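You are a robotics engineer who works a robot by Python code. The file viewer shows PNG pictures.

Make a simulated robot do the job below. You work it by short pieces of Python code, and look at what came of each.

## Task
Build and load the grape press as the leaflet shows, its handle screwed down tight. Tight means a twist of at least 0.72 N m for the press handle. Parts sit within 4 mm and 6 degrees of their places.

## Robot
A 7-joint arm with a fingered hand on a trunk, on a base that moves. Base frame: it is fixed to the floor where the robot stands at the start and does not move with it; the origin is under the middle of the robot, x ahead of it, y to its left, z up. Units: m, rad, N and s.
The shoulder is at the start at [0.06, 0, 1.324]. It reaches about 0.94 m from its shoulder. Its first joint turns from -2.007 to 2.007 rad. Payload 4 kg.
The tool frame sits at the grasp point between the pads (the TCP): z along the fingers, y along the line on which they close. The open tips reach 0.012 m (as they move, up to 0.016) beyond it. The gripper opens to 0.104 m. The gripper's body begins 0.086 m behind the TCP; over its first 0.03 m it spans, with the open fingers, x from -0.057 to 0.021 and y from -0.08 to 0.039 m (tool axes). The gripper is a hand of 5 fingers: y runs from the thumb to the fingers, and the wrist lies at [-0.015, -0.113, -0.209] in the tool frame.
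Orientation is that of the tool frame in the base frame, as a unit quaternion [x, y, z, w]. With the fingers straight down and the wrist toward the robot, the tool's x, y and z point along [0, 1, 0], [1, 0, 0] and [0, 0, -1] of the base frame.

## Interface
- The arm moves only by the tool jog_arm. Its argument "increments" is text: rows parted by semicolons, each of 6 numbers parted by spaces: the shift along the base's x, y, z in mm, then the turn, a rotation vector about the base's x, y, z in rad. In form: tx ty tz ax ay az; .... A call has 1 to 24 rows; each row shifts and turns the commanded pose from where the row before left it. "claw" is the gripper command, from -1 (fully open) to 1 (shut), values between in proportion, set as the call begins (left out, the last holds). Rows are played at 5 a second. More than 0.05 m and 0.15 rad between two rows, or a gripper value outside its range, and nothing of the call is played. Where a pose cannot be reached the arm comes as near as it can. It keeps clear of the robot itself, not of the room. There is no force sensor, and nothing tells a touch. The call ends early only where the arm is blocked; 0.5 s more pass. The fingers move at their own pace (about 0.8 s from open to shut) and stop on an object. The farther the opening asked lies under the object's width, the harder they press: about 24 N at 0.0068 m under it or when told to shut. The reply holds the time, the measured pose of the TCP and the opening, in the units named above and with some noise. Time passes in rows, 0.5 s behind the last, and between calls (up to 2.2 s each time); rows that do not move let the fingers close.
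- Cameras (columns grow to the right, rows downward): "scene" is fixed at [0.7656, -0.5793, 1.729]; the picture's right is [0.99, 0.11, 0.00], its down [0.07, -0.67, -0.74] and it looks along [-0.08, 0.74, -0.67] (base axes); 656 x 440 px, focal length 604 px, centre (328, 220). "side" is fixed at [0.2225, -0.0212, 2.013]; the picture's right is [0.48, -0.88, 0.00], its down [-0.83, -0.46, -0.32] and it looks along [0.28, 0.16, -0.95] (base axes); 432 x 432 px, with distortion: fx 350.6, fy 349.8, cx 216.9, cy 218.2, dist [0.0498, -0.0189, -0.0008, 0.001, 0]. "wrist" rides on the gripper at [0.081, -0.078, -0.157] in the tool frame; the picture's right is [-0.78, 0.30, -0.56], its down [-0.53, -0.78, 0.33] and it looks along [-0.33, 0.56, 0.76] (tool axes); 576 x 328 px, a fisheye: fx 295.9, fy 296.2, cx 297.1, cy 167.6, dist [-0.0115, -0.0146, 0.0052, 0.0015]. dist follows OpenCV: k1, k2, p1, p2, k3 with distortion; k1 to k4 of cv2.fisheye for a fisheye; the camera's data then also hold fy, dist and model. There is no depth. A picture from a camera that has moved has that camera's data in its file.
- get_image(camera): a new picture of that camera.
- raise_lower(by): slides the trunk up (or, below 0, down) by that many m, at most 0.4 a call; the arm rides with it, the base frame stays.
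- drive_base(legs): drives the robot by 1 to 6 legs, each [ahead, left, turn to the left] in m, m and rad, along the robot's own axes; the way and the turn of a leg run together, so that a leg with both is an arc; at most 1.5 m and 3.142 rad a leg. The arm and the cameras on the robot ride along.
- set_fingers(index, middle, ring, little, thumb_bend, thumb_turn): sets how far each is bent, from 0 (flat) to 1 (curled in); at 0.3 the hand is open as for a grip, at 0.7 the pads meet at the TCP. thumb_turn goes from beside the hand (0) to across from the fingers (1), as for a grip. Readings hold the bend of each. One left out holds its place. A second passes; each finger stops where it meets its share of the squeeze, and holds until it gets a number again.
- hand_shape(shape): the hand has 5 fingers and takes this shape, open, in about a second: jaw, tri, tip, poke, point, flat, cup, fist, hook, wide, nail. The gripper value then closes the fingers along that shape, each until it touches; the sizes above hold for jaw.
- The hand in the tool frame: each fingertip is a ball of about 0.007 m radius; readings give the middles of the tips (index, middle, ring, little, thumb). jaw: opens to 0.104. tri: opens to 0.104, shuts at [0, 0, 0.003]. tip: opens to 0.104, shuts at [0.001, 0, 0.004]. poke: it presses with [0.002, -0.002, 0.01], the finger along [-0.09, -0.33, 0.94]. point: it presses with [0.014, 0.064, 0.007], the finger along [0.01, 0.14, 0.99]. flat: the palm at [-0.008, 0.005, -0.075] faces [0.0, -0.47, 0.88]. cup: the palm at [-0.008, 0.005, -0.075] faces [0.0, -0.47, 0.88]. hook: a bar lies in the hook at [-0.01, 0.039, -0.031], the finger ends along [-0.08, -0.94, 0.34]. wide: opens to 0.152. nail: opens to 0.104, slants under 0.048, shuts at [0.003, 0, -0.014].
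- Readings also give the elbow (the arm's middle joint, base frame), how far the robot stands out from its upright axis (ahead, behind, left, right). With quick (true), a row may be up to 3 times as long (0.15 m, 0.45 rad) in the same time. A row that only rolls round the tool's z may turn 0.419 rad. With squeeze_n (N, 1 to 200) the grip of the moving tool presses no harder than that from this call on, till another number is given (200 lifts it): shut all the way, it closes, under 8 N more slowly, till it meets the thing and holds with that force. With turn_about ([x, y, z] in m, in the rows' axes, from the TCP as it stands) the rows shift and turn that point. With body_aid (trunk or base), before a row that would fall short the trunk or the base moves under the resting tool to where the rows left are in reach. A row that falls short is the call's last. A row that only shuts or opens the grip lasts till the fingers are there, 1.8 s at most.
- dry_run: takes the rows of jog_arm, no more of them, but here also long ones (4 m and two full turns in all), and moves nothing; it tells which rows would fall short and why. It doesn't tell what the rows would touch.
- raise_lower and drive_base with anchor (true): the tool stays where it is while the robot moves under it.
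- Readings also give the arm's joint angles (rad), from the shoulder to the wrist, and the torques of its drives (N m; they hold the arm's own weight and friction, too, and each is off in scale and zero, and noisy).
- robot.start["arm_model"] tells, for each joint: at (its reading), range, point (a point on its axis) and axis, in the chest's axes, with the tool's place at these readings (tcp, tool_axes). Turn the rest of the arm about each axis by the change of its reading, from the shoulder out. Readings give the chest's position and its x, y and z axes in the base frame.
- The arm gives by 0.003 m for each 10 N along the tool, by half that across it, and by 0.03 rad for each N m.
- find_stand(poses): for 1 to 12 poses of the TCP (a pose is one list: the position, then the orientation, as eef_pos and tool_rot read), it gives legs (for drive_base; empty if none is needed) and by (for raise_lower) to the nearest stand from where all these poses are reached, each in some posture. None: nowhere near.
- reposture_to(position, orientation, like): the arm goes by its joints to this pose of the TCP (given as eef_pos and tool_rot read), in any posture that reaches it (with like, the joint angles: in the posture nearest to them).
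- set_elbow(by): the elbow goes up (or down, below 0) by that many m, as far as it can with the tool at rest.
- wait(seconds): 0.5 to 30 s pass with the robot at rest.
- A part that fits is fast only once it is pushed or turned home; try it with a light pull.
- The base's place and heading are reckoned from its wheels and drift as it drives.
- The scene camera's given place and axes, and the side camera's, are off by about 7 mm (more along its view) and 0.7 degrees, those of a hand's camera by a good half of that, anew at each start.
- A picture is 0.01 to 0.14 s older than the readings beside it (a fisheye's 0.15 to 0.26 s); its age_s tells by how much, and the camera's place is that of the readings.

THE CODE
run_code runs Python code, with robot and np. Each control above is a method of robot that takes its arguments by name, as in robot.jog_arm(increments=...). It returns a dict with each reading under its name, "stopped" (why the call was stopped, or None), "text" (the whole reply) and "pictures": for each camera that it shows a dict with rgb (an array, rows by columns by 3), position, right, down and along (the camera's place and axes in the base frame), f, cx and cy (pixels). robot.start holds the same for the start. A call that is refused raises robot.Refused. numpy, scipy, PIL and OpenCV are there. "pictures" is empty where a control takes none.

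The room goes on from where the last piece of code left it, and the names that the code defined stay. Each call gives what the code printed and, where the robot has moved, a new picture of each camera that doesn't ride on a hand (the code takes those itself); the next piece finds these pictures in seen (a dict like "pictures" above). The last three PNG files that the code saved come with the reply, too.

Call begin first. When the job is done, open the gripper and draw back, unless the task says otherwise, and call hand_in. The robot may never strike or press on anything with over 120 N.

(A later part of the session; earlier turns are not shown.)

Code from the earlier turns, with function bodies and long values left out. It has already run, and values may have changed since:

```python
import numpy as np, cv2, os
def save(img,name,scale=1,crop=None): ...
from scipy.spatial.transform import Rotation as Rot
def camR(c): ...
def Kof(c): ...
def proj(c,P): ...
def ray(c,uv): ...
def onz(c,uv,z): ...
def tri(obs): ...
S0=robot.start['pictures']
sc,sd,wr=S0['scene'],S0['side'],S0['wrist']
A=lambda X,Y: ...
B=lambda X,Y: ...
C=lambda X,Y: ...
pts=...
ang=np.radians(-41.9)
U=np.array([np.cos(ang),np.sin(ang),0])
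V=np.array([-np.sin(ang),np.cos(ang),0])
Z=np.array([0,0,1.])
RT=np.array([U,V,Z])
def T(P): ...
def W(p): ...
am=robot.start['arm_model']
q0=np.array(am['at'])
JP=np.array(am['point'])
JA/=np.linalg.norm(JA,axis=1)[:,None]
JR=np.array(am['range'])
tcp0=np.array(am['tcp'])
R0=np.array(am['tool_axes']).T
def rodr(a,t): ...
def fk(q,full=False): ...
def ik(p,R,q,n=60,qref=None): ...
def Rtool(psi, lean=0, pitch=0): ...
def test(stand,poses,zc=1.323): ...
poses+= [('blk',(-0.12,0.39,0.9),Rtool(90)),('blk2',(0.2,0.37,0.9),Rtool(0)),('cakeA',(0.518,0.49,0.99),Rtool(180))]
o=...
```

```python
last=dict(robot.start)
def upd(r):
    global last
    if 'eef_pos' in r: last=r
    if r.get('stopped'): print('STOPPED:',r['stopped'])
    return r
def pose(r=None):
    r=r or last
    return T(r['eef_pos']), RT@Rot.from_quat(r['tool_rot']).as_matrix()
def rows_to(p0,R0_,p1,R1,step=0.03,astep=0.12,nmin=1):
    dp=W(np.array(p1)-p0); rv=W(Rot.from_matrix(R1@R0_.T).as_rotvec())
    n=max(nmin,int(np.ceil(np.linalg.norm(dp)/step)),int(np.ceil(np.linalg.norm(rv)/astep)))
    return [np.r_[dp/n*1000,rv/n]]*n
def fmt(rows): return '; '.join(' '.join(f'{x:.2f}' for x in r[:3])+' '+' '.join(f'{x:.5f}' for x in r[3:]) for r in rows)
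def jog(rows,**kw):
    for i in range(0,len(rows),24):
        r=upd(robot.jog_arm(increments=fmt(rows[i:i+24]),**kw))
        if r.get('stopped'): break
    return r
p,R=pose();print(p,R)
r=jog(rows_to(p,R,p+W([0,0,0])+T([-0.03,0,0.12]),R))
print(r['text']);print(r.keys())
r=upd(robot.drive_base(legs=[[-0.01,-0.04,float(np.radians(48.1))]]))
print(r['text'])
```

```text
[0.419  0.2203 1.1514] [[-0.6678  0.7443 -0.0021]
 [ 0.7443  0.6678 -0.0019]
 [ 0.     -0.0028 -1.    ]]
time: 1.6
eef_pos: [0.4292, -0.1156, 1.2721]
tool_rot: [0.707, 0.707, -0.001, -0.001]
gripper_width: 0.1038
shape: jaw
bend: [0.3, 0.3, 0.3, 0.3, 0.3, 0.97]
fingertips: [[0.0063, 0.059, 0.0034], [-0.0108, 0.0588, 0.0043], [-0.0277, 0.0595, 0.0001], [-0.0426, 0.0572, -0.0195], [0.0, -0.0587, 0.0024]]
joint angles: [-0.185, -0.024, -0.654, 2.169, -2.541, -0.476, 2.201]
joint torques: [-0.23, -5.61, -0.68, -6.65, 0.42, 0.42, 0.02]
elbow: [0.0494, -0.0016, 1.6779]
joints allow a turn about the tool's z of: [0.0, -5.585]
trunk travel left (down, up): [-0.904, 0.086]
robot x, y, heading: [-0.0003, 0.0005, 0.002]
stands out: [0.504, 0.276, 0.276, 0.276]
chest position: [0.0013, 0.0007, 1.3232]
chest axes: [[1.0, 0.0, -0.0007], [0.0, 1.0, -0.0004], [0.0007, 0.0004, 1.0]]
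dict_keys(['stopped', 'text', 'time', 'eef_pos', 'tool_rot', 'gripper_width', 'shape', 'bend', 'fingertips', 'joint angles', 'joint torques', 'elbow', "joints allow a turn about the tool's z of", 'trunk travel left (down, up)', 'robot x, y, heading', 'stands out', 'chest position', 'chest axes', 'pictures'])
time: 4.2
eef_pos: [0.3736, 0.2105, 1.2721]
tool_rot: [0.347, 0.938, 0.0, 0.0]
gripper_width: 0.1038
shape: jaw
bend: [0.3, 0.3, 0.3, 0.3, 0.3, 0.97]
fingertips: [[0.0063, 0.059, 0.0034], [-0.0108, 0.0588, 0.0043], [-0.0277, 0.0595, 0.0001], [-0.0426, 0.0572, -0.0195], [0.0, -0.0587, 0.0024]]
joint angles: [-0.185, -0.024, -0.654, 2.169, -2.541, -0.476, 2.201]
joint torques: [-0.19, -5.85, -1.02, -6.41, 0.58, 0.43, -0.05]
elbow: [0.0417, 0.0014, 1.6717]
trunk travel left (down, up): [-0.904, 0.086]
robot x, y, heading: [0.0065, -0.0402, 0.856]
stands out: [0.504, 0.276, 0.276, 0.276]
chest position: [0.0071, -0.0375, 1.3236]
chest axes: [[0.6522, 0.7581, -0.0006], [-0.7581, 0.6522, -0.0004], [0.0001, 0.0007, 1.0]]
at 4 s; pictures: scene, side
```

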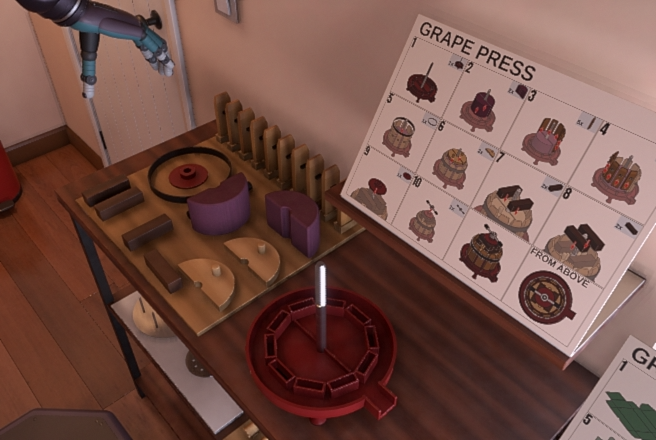

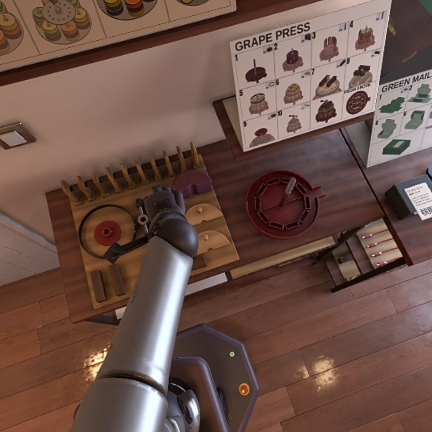

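```python
x,y,h=last['robot x, y, heading']
tgt=W([0.22,0.012,0]);d=tgt[:2]-[x,y]
ah=d@[np.cos(h),np.sin(h)];lf=d@[-np.sin(h),np.cos(h)]
print(ah,lf)
r=upd(robot.drive_base(legs=[[float(ah),float(lf),float(np.radians(48.1)-h)]]))
print(r['text'])
r=upd(robot.wait(seconds=1))
print(r['text']);print(pose())
def snap(cam='wrist'):
    c=robot.get_image(camera=cam)['pictures'][cam]
    return c
w=snap();save(w['rgb'],'a.png',2)
```

```text
0.03446887542938037 -0.18890940491249028
time: 6.3
eef_pos: [0.5432, 0.105, 1.272]
tool_rot: [0.355, 0.935, 0.0, 0.0]
gripper_width: 0.1038
shape: jaw
bend: [0.3, 0.3, 0.3, 0.3, 0.3, 0.97]
fingertips: [[0.0063, 0.059, 0.0034], [-0.0108, 0.0588, 0.0043], [-0.0277, 0.0595, 0.0001], [-0.0426, 0.0572, -0.0195], [0.0, -0.0587, 0.0024]]
joint angles: [-0.185, -0.024, -0.654, 2.169, -2.539, -0.478, 2.199]
joint torques: [-0.29, -5.38, -0.85, -6.45, 0.54, 0.49, -0.03]
elbow: [0.207, -0.1028, 1.6757]
trunk travel left (down, up): [-0.904, 0.086]
robot x, y, heading: [0.1695, -0.1389, 0.849]
stands out: [0.504, 0.276, 0.276, 0.276]
chest position: [0.1724, -0.138, 1.3241]
chest axes: [[0.664, 0.7477, -0.0006], [-0.7477, 0.664, -0.0001], [0.0004, 0.0005, 1.0]]
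time: 7.3
eef_pos: [0.543, 0.1051, 1.272]
tool_rot: [0.355, 0.935, 0.0, 0.0]
gripper_width: 0.1038
shape: jaw
bend: [0.3, 0.3, 0.3, 0.3, 0.3, 0.97]
fingertips: [[0.0063, 0.059, 0.0034], [-0.0108, 0.0588, 0.0043], [-0.0277, 0.0595, 0.0001], [-0.0426, 0.0572, -0.0195], [0.0, -0.0587, 0.0024]]
joint angles: [-0.185, -0.024, -0.654, 2.169, -2.539, -0.478, 2.201]
joint torques: [-0.26, -5.71, -0.85, -6.43, 0.52, 0.52, -0.02]
elbow: [0.2079, -0.1024, 1.6751]
trunk travel left (down, up): [-0.904, 0.086]
robot x, y, heading: [0.1697, -0.139, 0.849]
stands out: [0.504, 0.276, 0.276, 0.276]
chest position: [0.1723, -0.1379, 1.3241]
chest axes: [[0.664, 0.7478, -0.0006], [-0.7478, 0.664, -0.0004], [0.0001, 0.0007, 1.0]]
(array([0.334 , 0.4409, 1.272 ]), array([[-1.    , -0.0056,  0.    ],
       [-0.0056,  1.    ,  0.    ],
       [ 0.    ,  0.    , -1.    ]]))
at 7 s; pictures: scene, side, a.png
```

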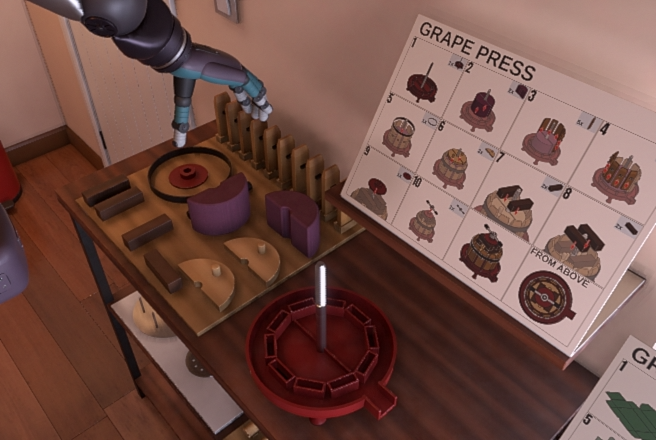

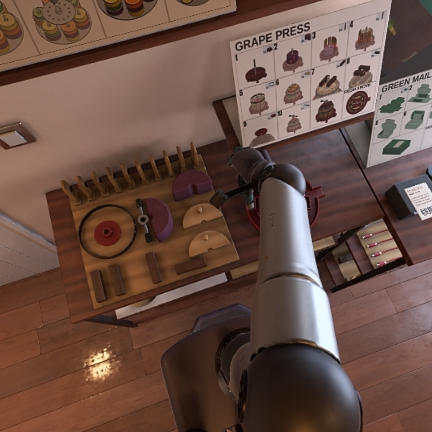

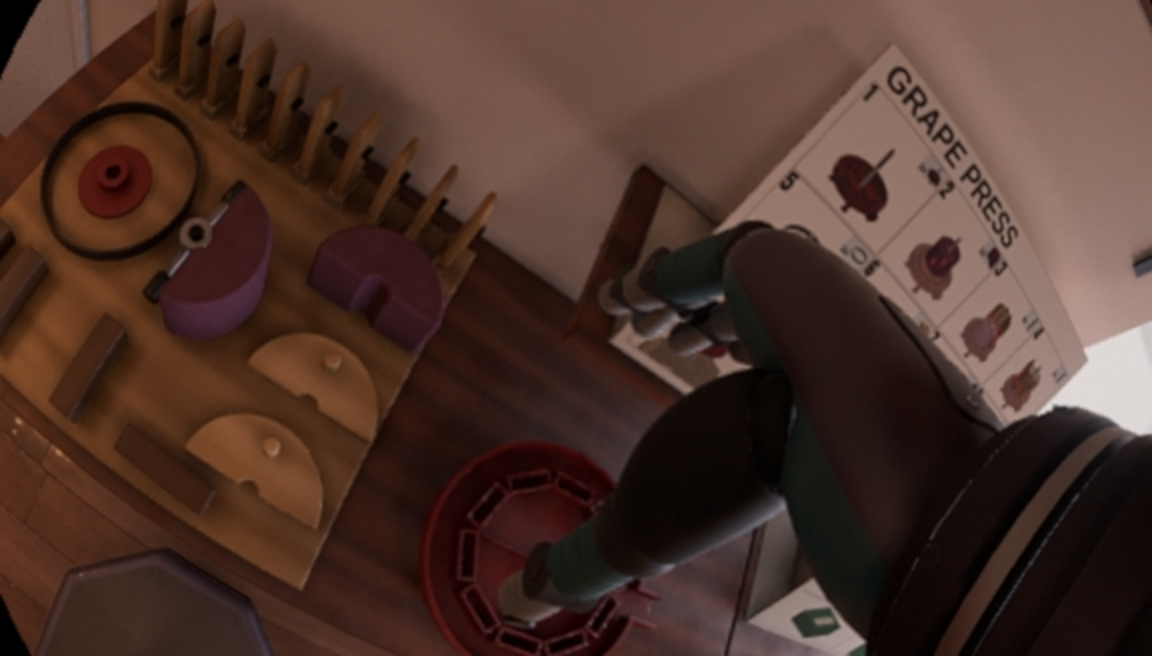

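```python
import pickle
def toT(c):
    c=dict(c)
    for k in('position','right','down','along'): c[k]=T(c[k])
    return c
def snap(cam='wrist',n=1):
    cs=[robot.get_image(camera=cam)['pictures'][cam] for i in range(n)]
    c=toT(cs[-1])
    if n>1: c['rgb']=np.mean([x['rgb'] for x in cs],0).round().astype(np.uint8)
    c['tool']=pose();c['q']=last['joint angles'];c['tips']=np.array(last['fingertips'])
    return c
w=snap();p,R=pose()
CAMP=R.T@(w['position']-p);CAMR=camR(w)@R   # tool->cam
print(CAMP,CAMR)
def box_sdf(P,lo,hi):
    c=(np.array(lo)+hi)/2;h=(np.array(hi)-lo)/2;q=np.abs(P-c)-h
    return np.linalg.norm(np.maximum(q,0),axis=1)+np.minimum(q.max(1),0)
def cyl_sdf(P,c,r,z0,z1):
    a=np.hypot(P[:,0]-c[0],P[:,1]-c[1])-r;b=np.abs(P[:,2]-(z0+z1)/2)-(z1-z0)/2
    return np.hypot(np.maximum(a,0),np.maximum(b,0))+np.minimum(np.maximum(a,b),0)
ENV={'table':lambda P:box_sdf(P,(-0.23,0.31,0.5),(1.5,0.8,0.887)),
'wall':lambda P:0.785-P[:,1],
'switch':lambda P:box_sdf(P,(-0.25,0.77,1.1),(-0.08,0.8,1.3)),
'shelf':lambda P:box_sdf(P,(0.39,0.575,1.09),(0.87,0.8,1.115)),
'leaflet':lambda P:np.maximum(box_sdf(P,(0.415,0.58,1.11),(0.84,0.8,1.375)),(P[:,1]-0.585)*-0.864+(P[:,2]-1.118)*0.503),
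'upshelf':lambda P:box_sdf(P,(-0.4,0.57,1.5),(0.9,0.8,1.9)),
'green':lambda P:box_sdf(P,(0.85,0.45,0.88),(1.3,0.8,1.16)),
'spindle':lambda P:cyl_sdf(P,(0.518,0.46),0.008,0.9,1.118),
'press':lambda P:cyl_sdf(P,(0.518,0.46),0.115,0.88,0.945),
'rack':lambda P:box_sdf(P,(-0.125,0.70,0.88),(0.315,0.75,1.02)),
'cakes':lambda P:box_sdf(P,(0.1,0.475,0.88),(0.33,0.67,0.972)),
}
g=np.array(np.meshgrid(np.linspace(-0.058,0.024,5),np.linspace(-0.068,0.074,8),np.linspace(-0.129,0.011,8))).reshape(3,-1).T
HANDBOX=np.vstack([np.c_[g,np.zeros(len(g))],[[0.081,-0.078,-0.157,0.035],[0.085,-0.11,-0.2,0.03],[-0.015,-0.113,-0.209,0.055],[-0.015,-0.075,-0.16,0.055]]])
def clear(p,R,H=None,skip=()):
    H=HANDBOX if H is None else H
    P=H[:,:3]@R.T+p
    d={k:(f(P)-H[:,3]).min() for k,f in ENV.items() if k not in skip}
    k=min(d,key=d.get);return d[k],k
def pathclear(p0,R0_,p1,R1,H=None,skip=(),n=15):
    rv=Rot.from_matrix(R1@R0_.T).as_rotvec()
    return min((clear(p0+(np.array(p1)-p0)*t,Rot.from_rotvec(rv*t).as_matrix()@R0_,H,skip) for t in np.linspace(0,1,n)),key=lambda a:a[0])
def err(p1,R1):
    p,R=pose();return (np.array(p1)-p)*1000,np.degrees(Rot.from_matrix(R1@R.T).as_rotvec())
def move(p1,R1=None,step=0.03,astep=0.12,margin=0.015,H=None,skip=(),check=True,fix=0,**kw):
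    p,R=pose();R1=R if R1 is None else R1;p1=np.array(p1,float)
    if check:
        d,k=pathclear(p,R,p1,R1,H,skip)
        d0=clear(p,R,H,skip)[0]
        if d<min(margin,d0-0.001): raise RuntimeError(f'too near {k} {d:.3f}')
    r=jog(rows_to(p,R,p1,R1,step,astep),**kw)
    if r.get('stopped'): raise RuntimeError('stopped '+r['text'])
    for i in range(fix):
        upd(robot.wait(seconds=0.5))
        e,a=err(p1,R1)
        if np.linalg.norm(e)<0.4 and np.linalg.norm(a)<0.2: break
        p,R=pose();r=jog(rows_to(p,R,p1,R1,step,astep))
    e,a=err(p1,R1)
    if np.linalg.norm(e)>5 or np.linalg.norm(a)>2: raise RuntimeError(f'fell short {e} {a} '+r['text'])
    return r
def lookpose(tgt,R,dist,uv=(200,130)):
    d=ray(dict(w,right=CAMR[0],down=CAMR[1],along=CAMR[2]),uv)[0]
    return np.array(tgt)-R@(d*dist)-R@CAMP
SV=[]
def shot(n=3):
    upd(robot.wait(seconds=0.6));c=snap(n=n);SV.append(c);return c
def sheet(cs,name,scale=1.3,cols=2):
    ims=[c['rgb'] if isinstance(c,dict) else c for c in cs]
    while len(ims)%cols: ims.append(np.zeros_like(ims[0]))
    save(np.vstack([np.hstack(ims[i:i+cols]) for i in range(0,len(ims),cols)]),name,scale)
shot()
for psi,ln,pt,dist in [(90,0,0,0.38),(60,0,0,0.38),(120,0,0,0.38),(30,0,0,0.38),(150,0,0,0.38),(90,-20,0,0.38),(90,0,25,0.33)]:
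    R=Rtool(psi,ln,pt);p=lookpose((0.518,0.46,0.94),R,dist);print(psi,ln,pt,p,clear(p,R))
```

```text
[ 0.0811 -0.0793 -0.1584] [[-0.7757  0.2965 -0.5573]
 [-0.5351 -0.777   0.3315]
 [-0.3347  0.5554  0.7612]]
90 0 0 [0.5999 0.3407 1.1056] (np.float64(0.06552119379662158), 'spindle')
60 0 0 [0.5293 0.3157 1.1056] (np.float64(0.06552119379662161), 'spindle')
120 0 0 [0.6486 0.3977 1.1056] (np.float64(0.06552119379662164), 'spindle')
30 0 0 [0.4557 0.3294 1.1056] (np.float64(0.06552119379662158), 'spindle')
150 0 0 [0.6623 0.4713 1.1056] (np.float64(0.016450106552283517), 'shelf')
90 -20 0 [0.6516 0.3407 1.0676] (np.float64(0.10618779994948006), 'green')
90 0 25 [0.5998 0.3236 1.0121] (np.float64(0.06430292975992727), 'press')
at 8 s; pictures: scene, side
```

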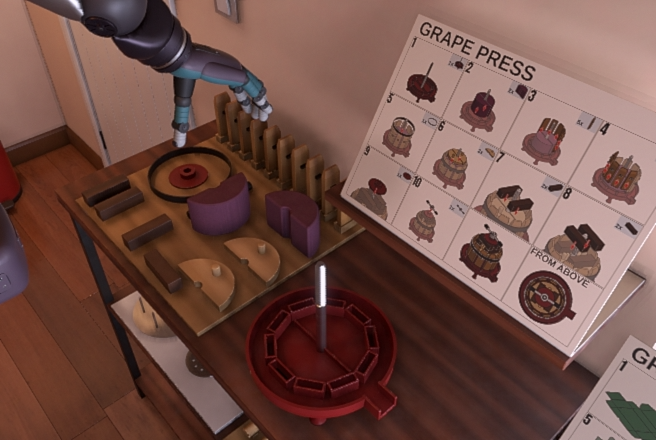

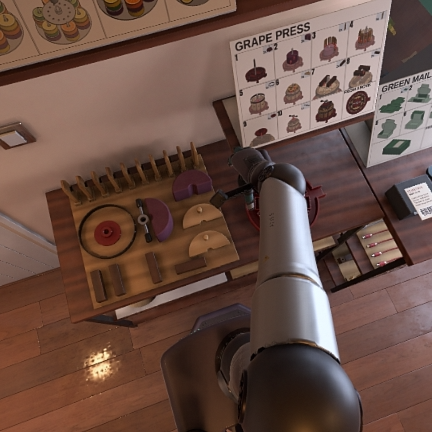

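```python
BG=snap('scene',6)
def shot(n=3):
    upd(robot.wait(seconds=0.6));c=snap(n=n);c['scene']=snap('scene',1);SV.append(c)
    p,R=c['tool'];print(len(SV)-1,'cam in tool',R.T@(c['position']-p),'q',last['joint angles'],'chest z',last['chest position'][2])
    return c
move((0.5,0.34,1.2),Rtool(90))
for psi,ln,pt,dist in [(90,0,0,0.38),(120,0,0,0.36),(90,-20,0,0.36),(60,0,0,0.36),(25,0,0,0.36)]:
    R=Rtool(psi,ln,pt);p=lookpose((0.518,0.46,0.94),R,dist);r=move(p,R);shot();print(err(p,R))
sheet(SV[1:5],'a.png');save(SV[5]['rgb'],'b.png',2)
```

```text
1 cam in tool [ 0.0794 -0.0792 -0.1579] q [0.67, 0.81, -0.703, 1.84, -1.663, -1.058, 0.908] chest z 1.3228
(array([-1.3749,  1.6631,  0.6663]), array([ 0.041 , -0.107 ,  0.2984]))
2 cam in tool [ 0.0803 -0.0784 -0.1587] q [0.744, 1.049, -0.628, 1.339, -1.89, -1.337, 0.853] chest z 1.324
(array([0.6648, 0.9747, 0.9154]), array([ 0.0255,  0.1601, -0.5358]))
3 cam in tool [ 0.0813 -0.0789 -0.1569] q [0.876, 1.148, -0.63, 1.367, -1.766, -1.368, 1.267] chest z 1.324
(array([-0.9831, -1.5003, -0.1485]), array([-0.0008, -0.2366,  0.125 ]))
4 cam in tool [ 0.0824 -0.0764 -0.1572] q [0.433, 0.675, -0.724, 2.238, -1.127, -0.714, 0.88] chest z 1.3243
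(array([ 2.6048,  1.5355, -0.4846]), array([0.0783, 0.3538, 0.1211]))
5 cam in tool [ 0.08   -0.0783 -0.1585] q [-0.178, 0.66, -0.841, 2.416, -0.246, -0.284, 0.974] chest z 1.3241
(array([-0.2938, -1.5694,  0.1154]), array([ 0.    ,  0.    , -0.2272]))
at 22 s; pictures: scene, side, a.png, b.png
```

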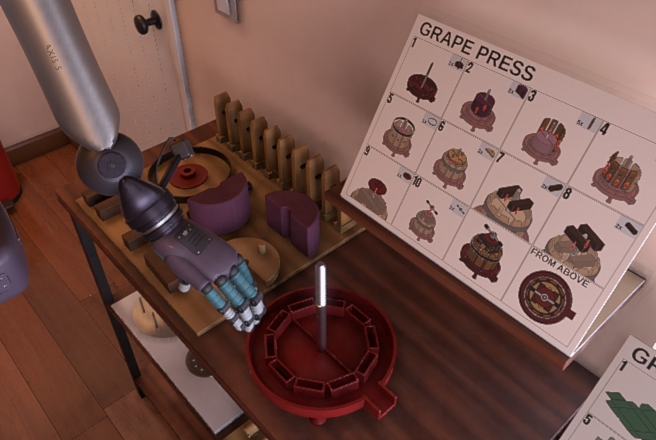

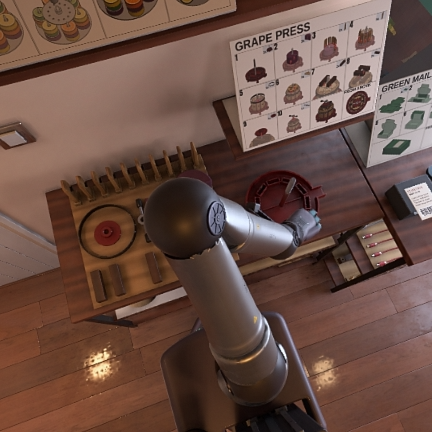

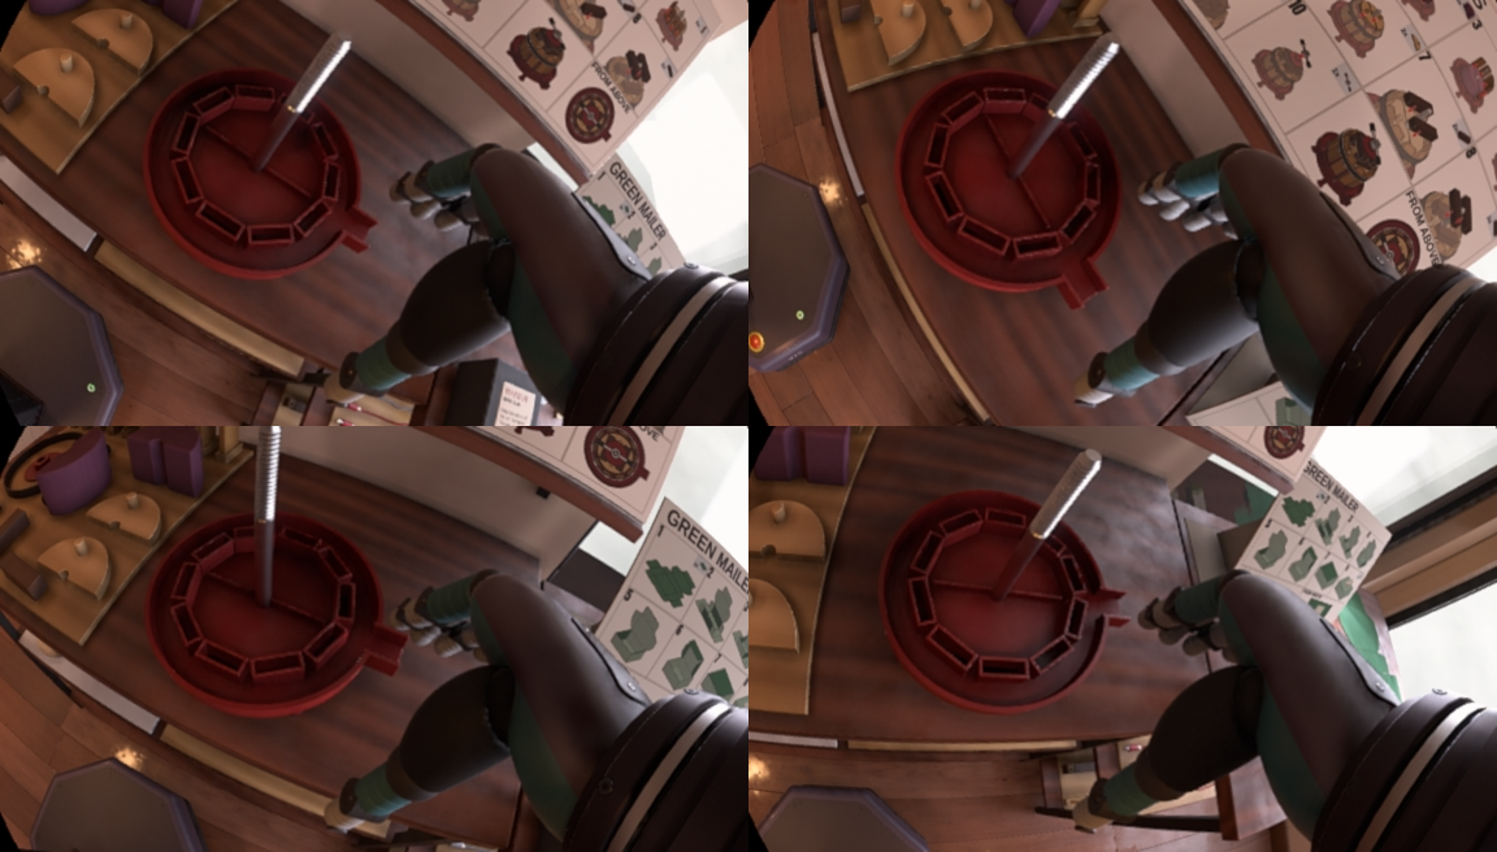

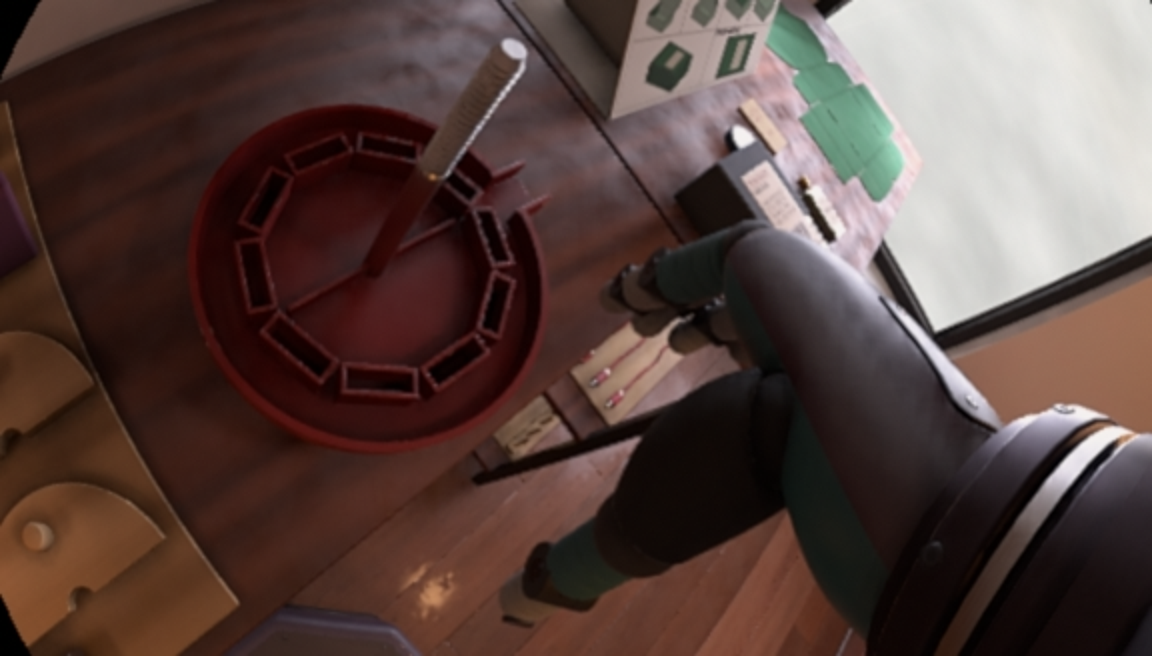

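```python
for i in range(6):
    r=upd(robot.wait(seconds=0.5));g=robot.get_image(camera='wrist');c=toT(g['pictures']['wrist']);p,R=pose()
    print(p,r['tool_rot'],c['position'],c['along'],c['right'],r['joint angles'],r['joint torques'])
print(g['text'],g['taken'])
print(r['text'])
```

```text
[0.4544 0.3414 1.0884] [0.802, 0.597, 0.0, 0.0] [0.3493 0.3803 1.2469] [ 0.6449 -0.0656 -0.7614] [ 0.5991 -0.575   0.557 ] [-0.178, 0.66, -0.841, 2.416, -0.246, -0.284, 0.974] [-0.35, -10.65, -3.57, -1.83, 0.4, -0.54, -0.01]
[0.4543 0.3414 1.0884] [0.802, 0.597, 0.0, 0.0] [0.3493 0.3803 1.2469] [ 0.6449 -0.0656 -0.7614] [ 0.5991 -0.575   0.557 ] [-0.178, 0.66, -0.841, 2.416, -0.246, -0.284, 0.974] [-0.38, -10.54, -3.67, -1.84, 0.42, -0.53, -0.02]
[0.4543 0.3414 1.0884] [0.802, 0.597, 0.0, 0.0] [0.3493 0.3803 1.2469] [ 0.6449 -0.0656 -0.7614] [ 0.5991 -0.575   0.557 ] [-0.178, 0.66, -0.841, 2.416, -0.246, -0.284, 0.974] [-0.32, -10.63, -3.56, -1.88, 0.4, -0.54, -0.02]
[0.4543 0.3414 1.0884] [0.802, 0.597, 0.0, 0.0] [0.3493 0.3803 1.2469] [ 0.6449 -0.0657 -0.7614] [ 0.5991 -0.575   0.557 ] [-0.178, 0.66, -0.841, 2.416, -0.246, -0.284, 0.974] [-0.24, -10.6, -3.59, -1.82, 0.39, -0.54, -0.01]
[0.4543 0.3414 1.0884] [0.802, 0.597, 0.0, 0.0] [0.3493 0.3803 1.2469] [ 0.645  -0.0657 -0.7614] [ 0.5991 -0.575   0.557 ] [-0.178, 0.66, -0.841, 2.416, -0.246, -0.284, 0.974] [-0.27, -10.57, -3.61, -1.84, 0.38, -0.56, 0.0]
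[0.4543 0.3414 1.0884] [0.802, 0.597, 0.0, 0.0] [0.3493 0.3803 1.2469] [ 0.6449 -0.0656 -0.7614] [ 0.5991 -0.575   0.557 ] [-0.178, 0.66, -0.841, 2.416, -0.246, -0.284, 0.974] [-0.29, -10.69, -3.52, -1.85, 0.37, -0.55, -0.01]
taken 
time: 25.1
eef_pos: [0.5661, -0.0493, 1.0884]
tool_rot: [0.802, 0.597, 0.0, 0.0]
gripper_width: 0.1038
shape: jaw
bend: [0.3, 0.3, 0.3, 0.3, 0.3, 0.97]
fingertips: [[0.0063, 0.059, 0.0034], [-0.0108, 0.0588, 0.0043], [-0.0277, 0.0595, 0.0001], [-0.0426, 0.0572, -0.0195], [0.0, -0.0587, 0.0024]]
joint angles: [-0.178, 0.66, -0.841, 2.416, -0.246, -0.284, 0.974]
joint torques: [-0.29, -10.69, -3.52, -1.85, 0.37, -0.55, -0.01]
elbow: [0.3252, 0.0907, 1.5994]
trunk travel left (down, up): [-0.904, 0.086]
robot x, y, heading: [0.1697, -0.139, 0.849]
stands out: [0.367, 0.276, 0.276, 0.315]
chest position: [0.1716, -0.1379, 1.3241]
chest axes: [[0.664, 0.7478, -0.0011], [-0.7478, 0.664, -0.0004], [0.0004, 0.0011, 1.0]]
at 25 s; pictures: scene, side
```

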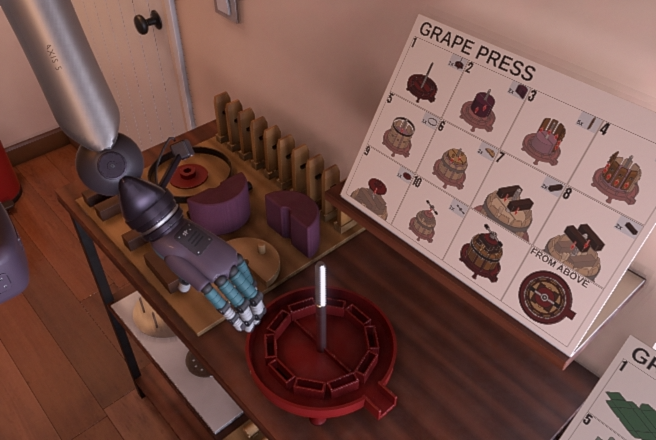

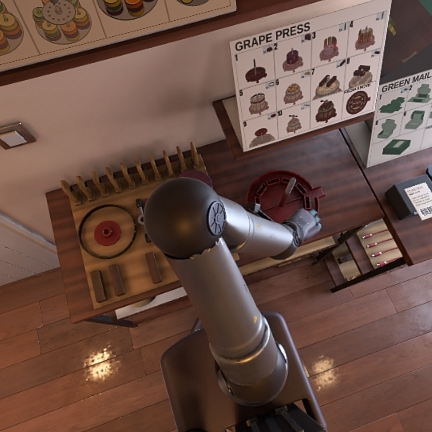

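```python
move((0.42,0.36,1.17),Rtool(60))
for tgt,psi,ln,pt,dist in [((0.25,0.48,0.9),90,0,0,0.36),((0.22,0.66,0.95),110,0,10,0.33),((0.03,0.66,0.95),140,0,10,0.33),((-0.03,0.55,0.9),110,0,0,0.36),((0.0,0.42,0.9),80,0,0,0.33),((0.08,0.55,0.9),40,0,0,0.36),((0.2,0.62,0.93),30,-15,0,0.36),((0.2,0.45,0.9),150,0,0,0.38)]:
    R=Rtool(psi,ln,pt);p=lookpose(tgt,R,dist);print(p,clear(p,R));r=move(p,R);shot()
sheet(SV[6:10],'a.png');sheet(SV[10:14],'b.png')
```

```text
[0.3319 0.3712 1.0485] (np.float64(0.07198164307190281), 'cakes')
6 cam in tool [ 0.081  -0.078  -0.1603] q [0.161, 0.689, -0.464, 2.463, -0.819, -0.799, 0.389] chest z 1.3245
[0.3356 0.5817 1.0549] (np.float64(-0.005379342720287172), 'shelf')
Traceback (most recent call last):
  File "code11", line 4, in <module>
    R=Rtool(psi,ln,pt);p=lookpose(tgt,R,dist);print(p,clear(p,R));r=move(p,R);shot()
                                                                    ~~~~^^^^^
  File "code8", line 51, in move
    if d<min(margin,d0-0.001): raise RuntimeError(f'too near {k} {d:.3f}')
                               ^^^^^^^^^^^^^^^^^^^^^^^^^^^^^^^^^^^^^^^^^^^
RuntimeError: too near shelf -0.005
at 29 s; pictures: scene, side
```

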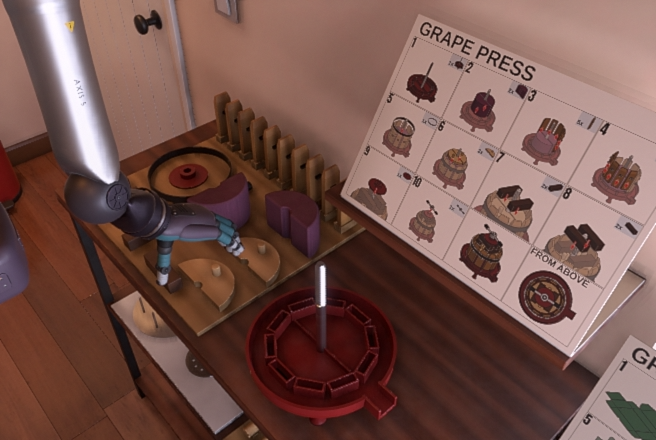

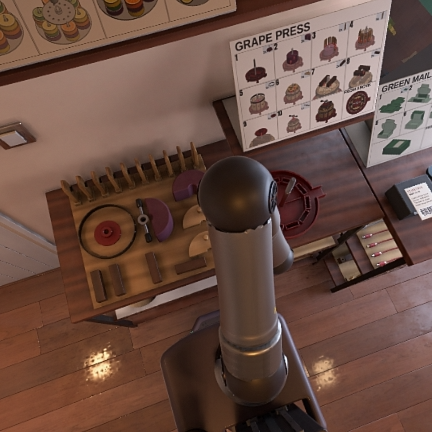

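```python
for tgt,psi,ln,pt,dist in [((0.17,0.66,0.95),110,0,10,0.34),((0.03,0.66,0.95),140,0,10,0.34),((-0.03,0.55,0.9),110,0,0,0.37),((0.0,0.45,0.9),80,0,0,0.35),((0.08,0.55,0.9),40,0,0,0.37),((0.2,0.62,0.93),30,-15,0,0.37),((0.15,0.45,0.9),130,0,0,0.38)]:
    R=Rtool(psi,ln,pt);p=lookpose(tgt,R,dist);print(p,clear(p,R))
    try: r=move(p,R);shot()
    except RuntimeError as e:
        print(e)
        if 'too near' not in str(e): break
sheet(SV[6:10],'a.png');sheet(SV[10:14],'b.png')
```

```text
[0.2878 0.5755 1.0624] (np.float64(0.03781669423201108), 'shelf')
7 cam in tool [ 0.0792 -0.0787 -0.1589] q [0.113, 0.82, -0.291, 1.927, -1.087, -0.712, 0.653] chest z 1.3222
[0.1743 0.6458 1.0624] (np.float64(0.03302604728368609), 'rack')
8 cam in tool [ 0.0812 -0.0792 -0.1592] q [0.002, 0.953, -0.223, 1.555, -1.606, -0.815, 0.93] chest z 1.3222
[0.086  0.4708 1.057 ] (np.float64(0.07404086433881024), 'cakes')
9 cam in tool [ 0.0817 -0.078  -0.1577] q [-0.541, 0.675, -0.316, 2.218, -0.463, -0.431, 0.506] chest z 1.3233
[0.0626 0.3338 1.04  ] (np.float64(0.09161569773148753), 'cakes')
10 cam in tool [ 0.0809 -0.0798 -0.1579] q [-1.421, 0.787, -0.583, 2.477, 0.641, -0.346, 0.581] chest z 1.3224
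[0.0453 0.4139 1.057 ] (np.float64(0.07482557378988204), 'cakes')
11 cam in tool [ 0.0806 -0.0783 -0.1585] q [-1.698, 1.276, -1.194, 2.056, 0.869, 0.644, 0.998] chest z 1.3224
[0.1611 0.4593 1.0605] (np.float64(0.06756637118293508), 'cakes')
12 cam in tool [ 0.0826 -0.0774 -0.158 ] q [-1.239, 0.967, -0.916, 2.25, 1.169, 0.038, 0.637] chest z 1.3219
[0.2894 0.4113 1.0656] (np.float64(0.08256629310472402), 'cakes')
13 cam in tool [ 0.0806 -0.0785 -0.158 ] q [0.166, 0.66, -0.41, 2.225, -1.538, -0.824, 0.515] chest z 1.3254
at 50 s; pictures: scene, side, a.png, b.png
```

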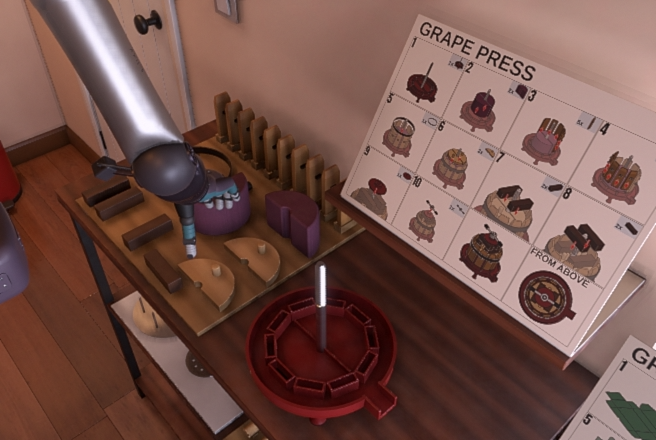

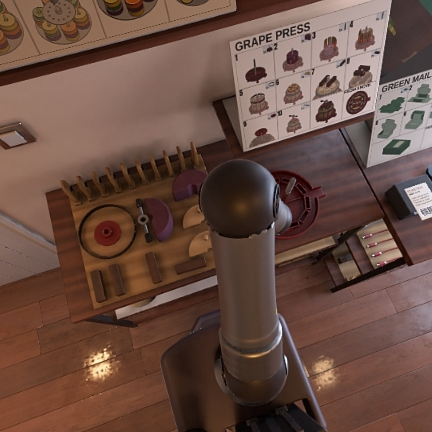

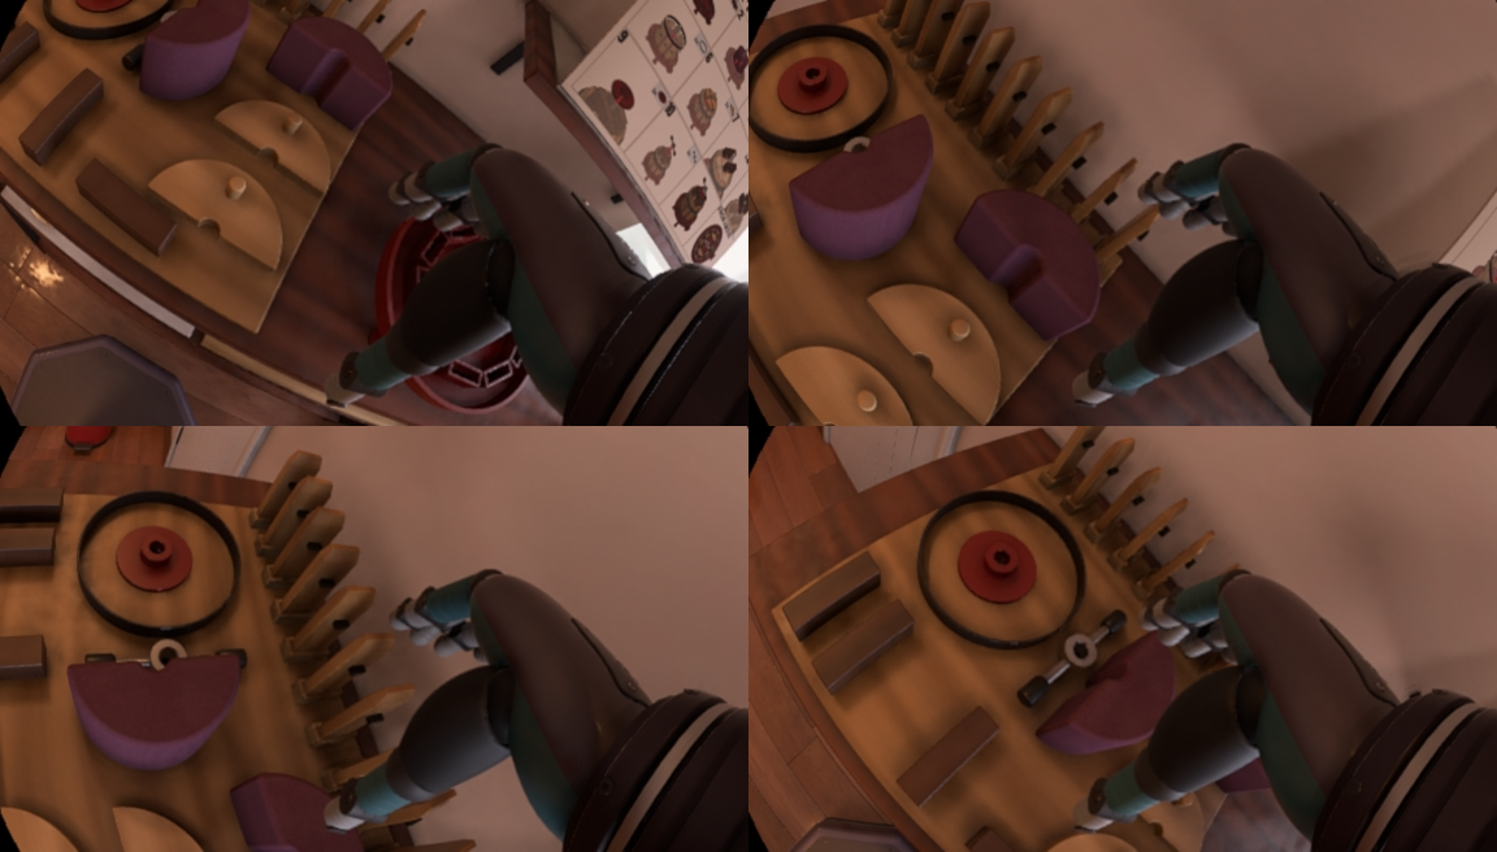

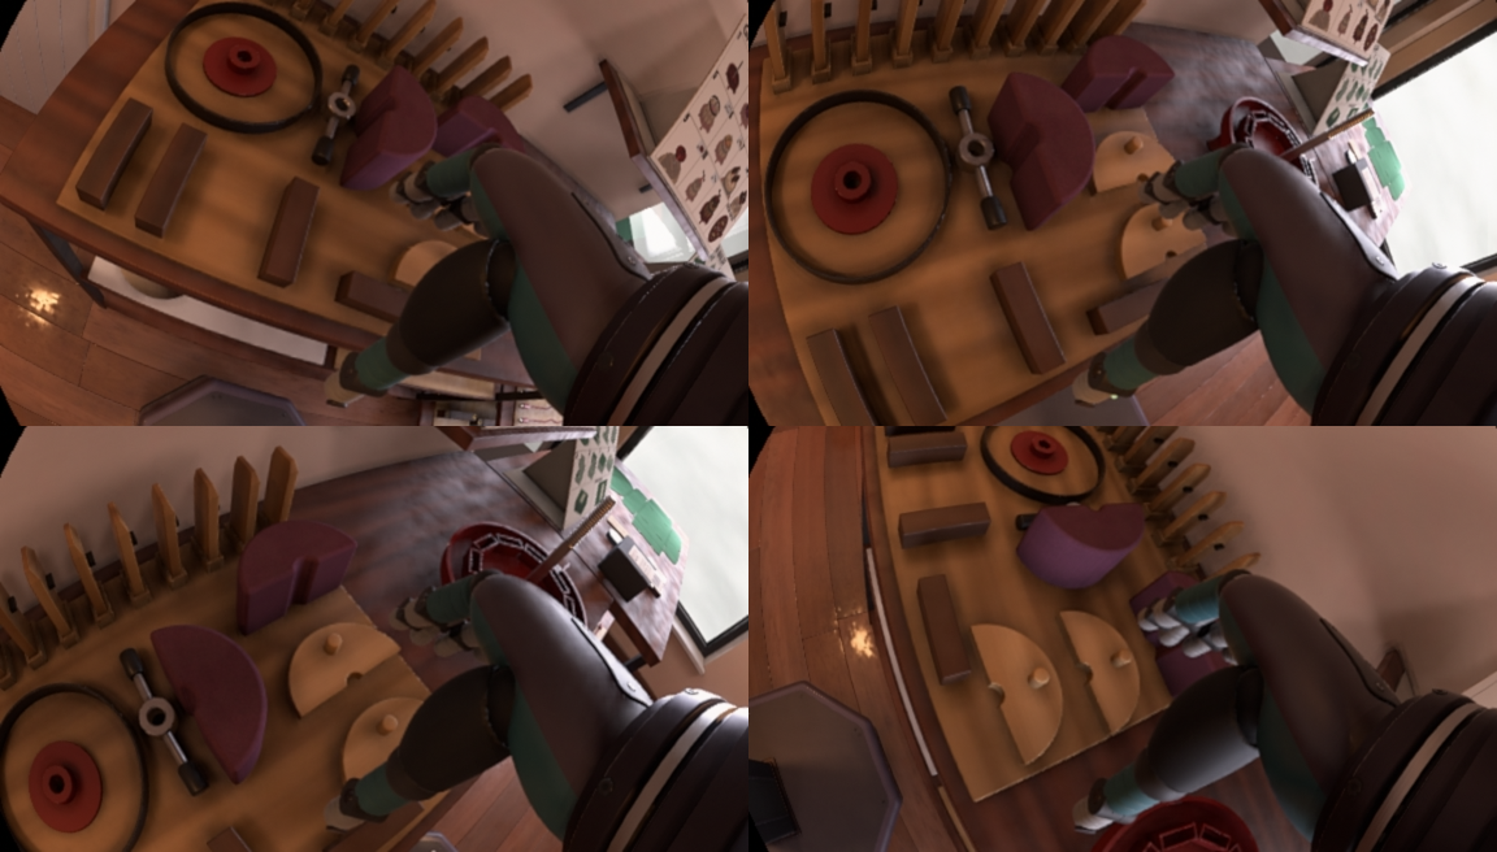

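```python
def chest():
    return T(last['chest position']), RT@np.array(last['chest axes']).T
def ikT(p,R,q=None,**kw):
    cp,cR=chest();q=np.array(last['joint angles']) if q is None else q
    return ik(cR.T@(np.array(p)-cp),cR.T@R,q,**kw)
LB=np.array([0.4213,0.587,1.118]);LU=np.array([1.,0,0]);LV=np.array([0,0.504,0.864]);LN=np.array([0,-0.864,0.504])
def leafpt(c,uv):
    d=ray(c,uv)[0];t=(LB-c['position'])@LN/(d@LN);return c['position']+t*d
scT=toT(sc)
tg={'above':leafpt(scT,(545,297)),'7':leafpt(scT,(508,205)),'8':leafpt(scT,(577,245)),'fin':leafpt(scT,(481,255)),'3':leafpt(scT,(543,143)),'5':leafpt(scT,(398,137)),'9':leafpt(scT,(372,198)),'6':leafpt(scT,(450,168))}
rng=np.random.default_rng(0)
best={}
for k,t in tg.items():
    cand=[]
    for i in range(2500):
        psi=rng.uniform(40,130);ln=rng.uniform(-40,40);pt=rng.uniform(-10,70);uv=(rng.uniform(90,260),rng.uniform(70,200));dist=rng.uniform(0.12,0.26)
        R=Rtool(psi,ln,pt);p=lookpose(t,R,dist,uv);cp=p+R@CAMP
        cosv=(cp-t)@LN/dist
        if cosv<0.7: continue
        if clear(p,R)[0]<0.028: continue
        cand.append((dist/np.sqrt(cosv),psi,ln,pt,uv,dist,p,R))
    cand.sort(key=lambda a:a[0])
    for c in cand[:20]:
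        q,e,er=ikT(c[6],c[7])
        if e<0.001 and (np.minimum(q-JR[:,0],JR[:,1]-q)>0.2).all():
            best[k]=c;print(k,t,np.round(c[:4],2),np.round(c[4]),c[5],c[6],q);break
```

```text
above [0.7708 0.6099 1.1572] [ 0.21 46.13 33.55 29.76] [106.  78.] 0.1869169739981359 [0.8622 0.519  1.232 ] [ 0.5471  1.0527 -0.7279  1.222  -0.5392 -0.3133  0.4917]
7 [0.6729 0.6483 1.223 ] [ 0.19 76.85  9.95 64.47] [ 94. 193.] 0.18333905716270815 [0.7774 0.6276 1.2932] [ 0.9093  1.144  -0.2347  1.0143 -0.782  -1.1794  0.6587]
8 [0.7719 0.6482 1.2229] [ 0.14 66.43 23.19 38.64] [93. 77.] 0.13969589642376942 [0.9125 0.6338 1.255 ] [ 0.9195  1.4146 -0.6271  0.3116 -1.2177 -0.5908  1.325 ]
fin [0.6727 0.61   1.1575] [ 0.18 41.91 -1.66 44.64] [112. 182.] 0.1704751827763118 [0.7638 0.5446 1.1848] [ 0.6181  0.9859 -0.4049  1.5559 -0.0797 -0.7988  0.4152]
3 [0.6747 0.6929 1.2996] [ 0.19 49.23  1.41 35.83] [98. 97.] 0.18675723536397204 [0.7876 0.6001 1.3052] [ 0.5788  0.8725 -0.5491  1.2351 -0.9095 -0.4132  1.1855]
5 [0.4768 0.651  1.2278] [ 0.16 44.71 27.26 61.64] [107.  76.] 0.1462662440261456 [0.5925 0.5921 1.2812] [ 0.1407  0.7884 -0.5198  1.9053  0.2619 -1.1226 -0.2565]
9 [0.4793 0.6006 1.1413] [ 0.17 45.66  9.52 55.53] [101. 191.] 0.15658168079389143 [0.5754 0.5539 1.1952] [ 0.2928  0.8835 -0.3279  2.0002  0.2817 -1.2734 -0.0019]
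6 [0.575  0.6503 1.2265] [ 0.17 47.82 20.07 52.27] [ 90. 163.] 0.15804419509734338 [0.6754 0.6046 1.2929] [ 0.283   0.795  -0.5721  1.6844  0.0443 -0.7966  0.0163]
at 50 s; pictures: none, as the robot has not moved
```

```python
def bil(img,uv):
    return cv2.remap(img,(uv[...,0]-0.5).astype(np.float32),(uv[...,1]-0.5).astype(np.float32),cv2.INTER_CUBIC)
def rectify(c,O,eu,ev,x0,x1,y0,y1,res):
    xs=np.arange(x0,x1,res);ys=np.arange(y1,y0,-res);X,Y=np.meshgrid(xs,ys)
    P=O+X[...,None]*eu+Y[...,None]*ev
    uv=proj(c,P.reshape(-1,3)).reshape(*X.shape,2)
    return bil(c['rgb'],uv)
move((0.33,0.40,1.25),Rtool(90))
LF={}
prev=None
for k in ['5','fin','above','7']:
    p,R=best[k][6:8]
    move(p+0.07*LN,R);move(p,R);LF[k]=shot(8);move(p+0.07*LN,R)
sheet([LF[k] for k in LF],'a.png')
def leafimg(k,t,half=0.055,res=0.00015):
    x=(t-LB)@LU;y=(t-LB)@LV
    return rectify(LF[k],LB,LU,LV,x-half,x+half,y-half,y+half,res)[:730,:730]
sheet([leafimg('above',tg['above']),leafimg('fin',tg['fin']),leafimg('7',tg['7']),leafimg('above',tg['8'])],'b.png',1)
```

```text
14 cam in tool [ 0.08   -0.0755 -0.1571] q [-0.024, 0.874, -0.744, 1.904, 0.286, -1.079, -0.091] chest z 1.3241
15 cam in tool [ 0.0822 -0.0766 -0.1571] q [0.499, 1.033, -0.581, 1.564, -0.072, -0.808, 0.567] chest z 1.3256
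16 cam in tool [ 0.0799 -0.0792 -0.1566] q [0.527, 1.063, -0.766, 1.222, -0.553, -0.314, 0.538] chest z 1.3226
17 cam in tool [ 0.0802 -0.0782 -0.1578] q [0.827, 1.154, -0.41, 1.04, -0.663, -1.243, 0.721] chest z 1.3242
at 74 s; pictures: scene, side, a.png, b.png
```

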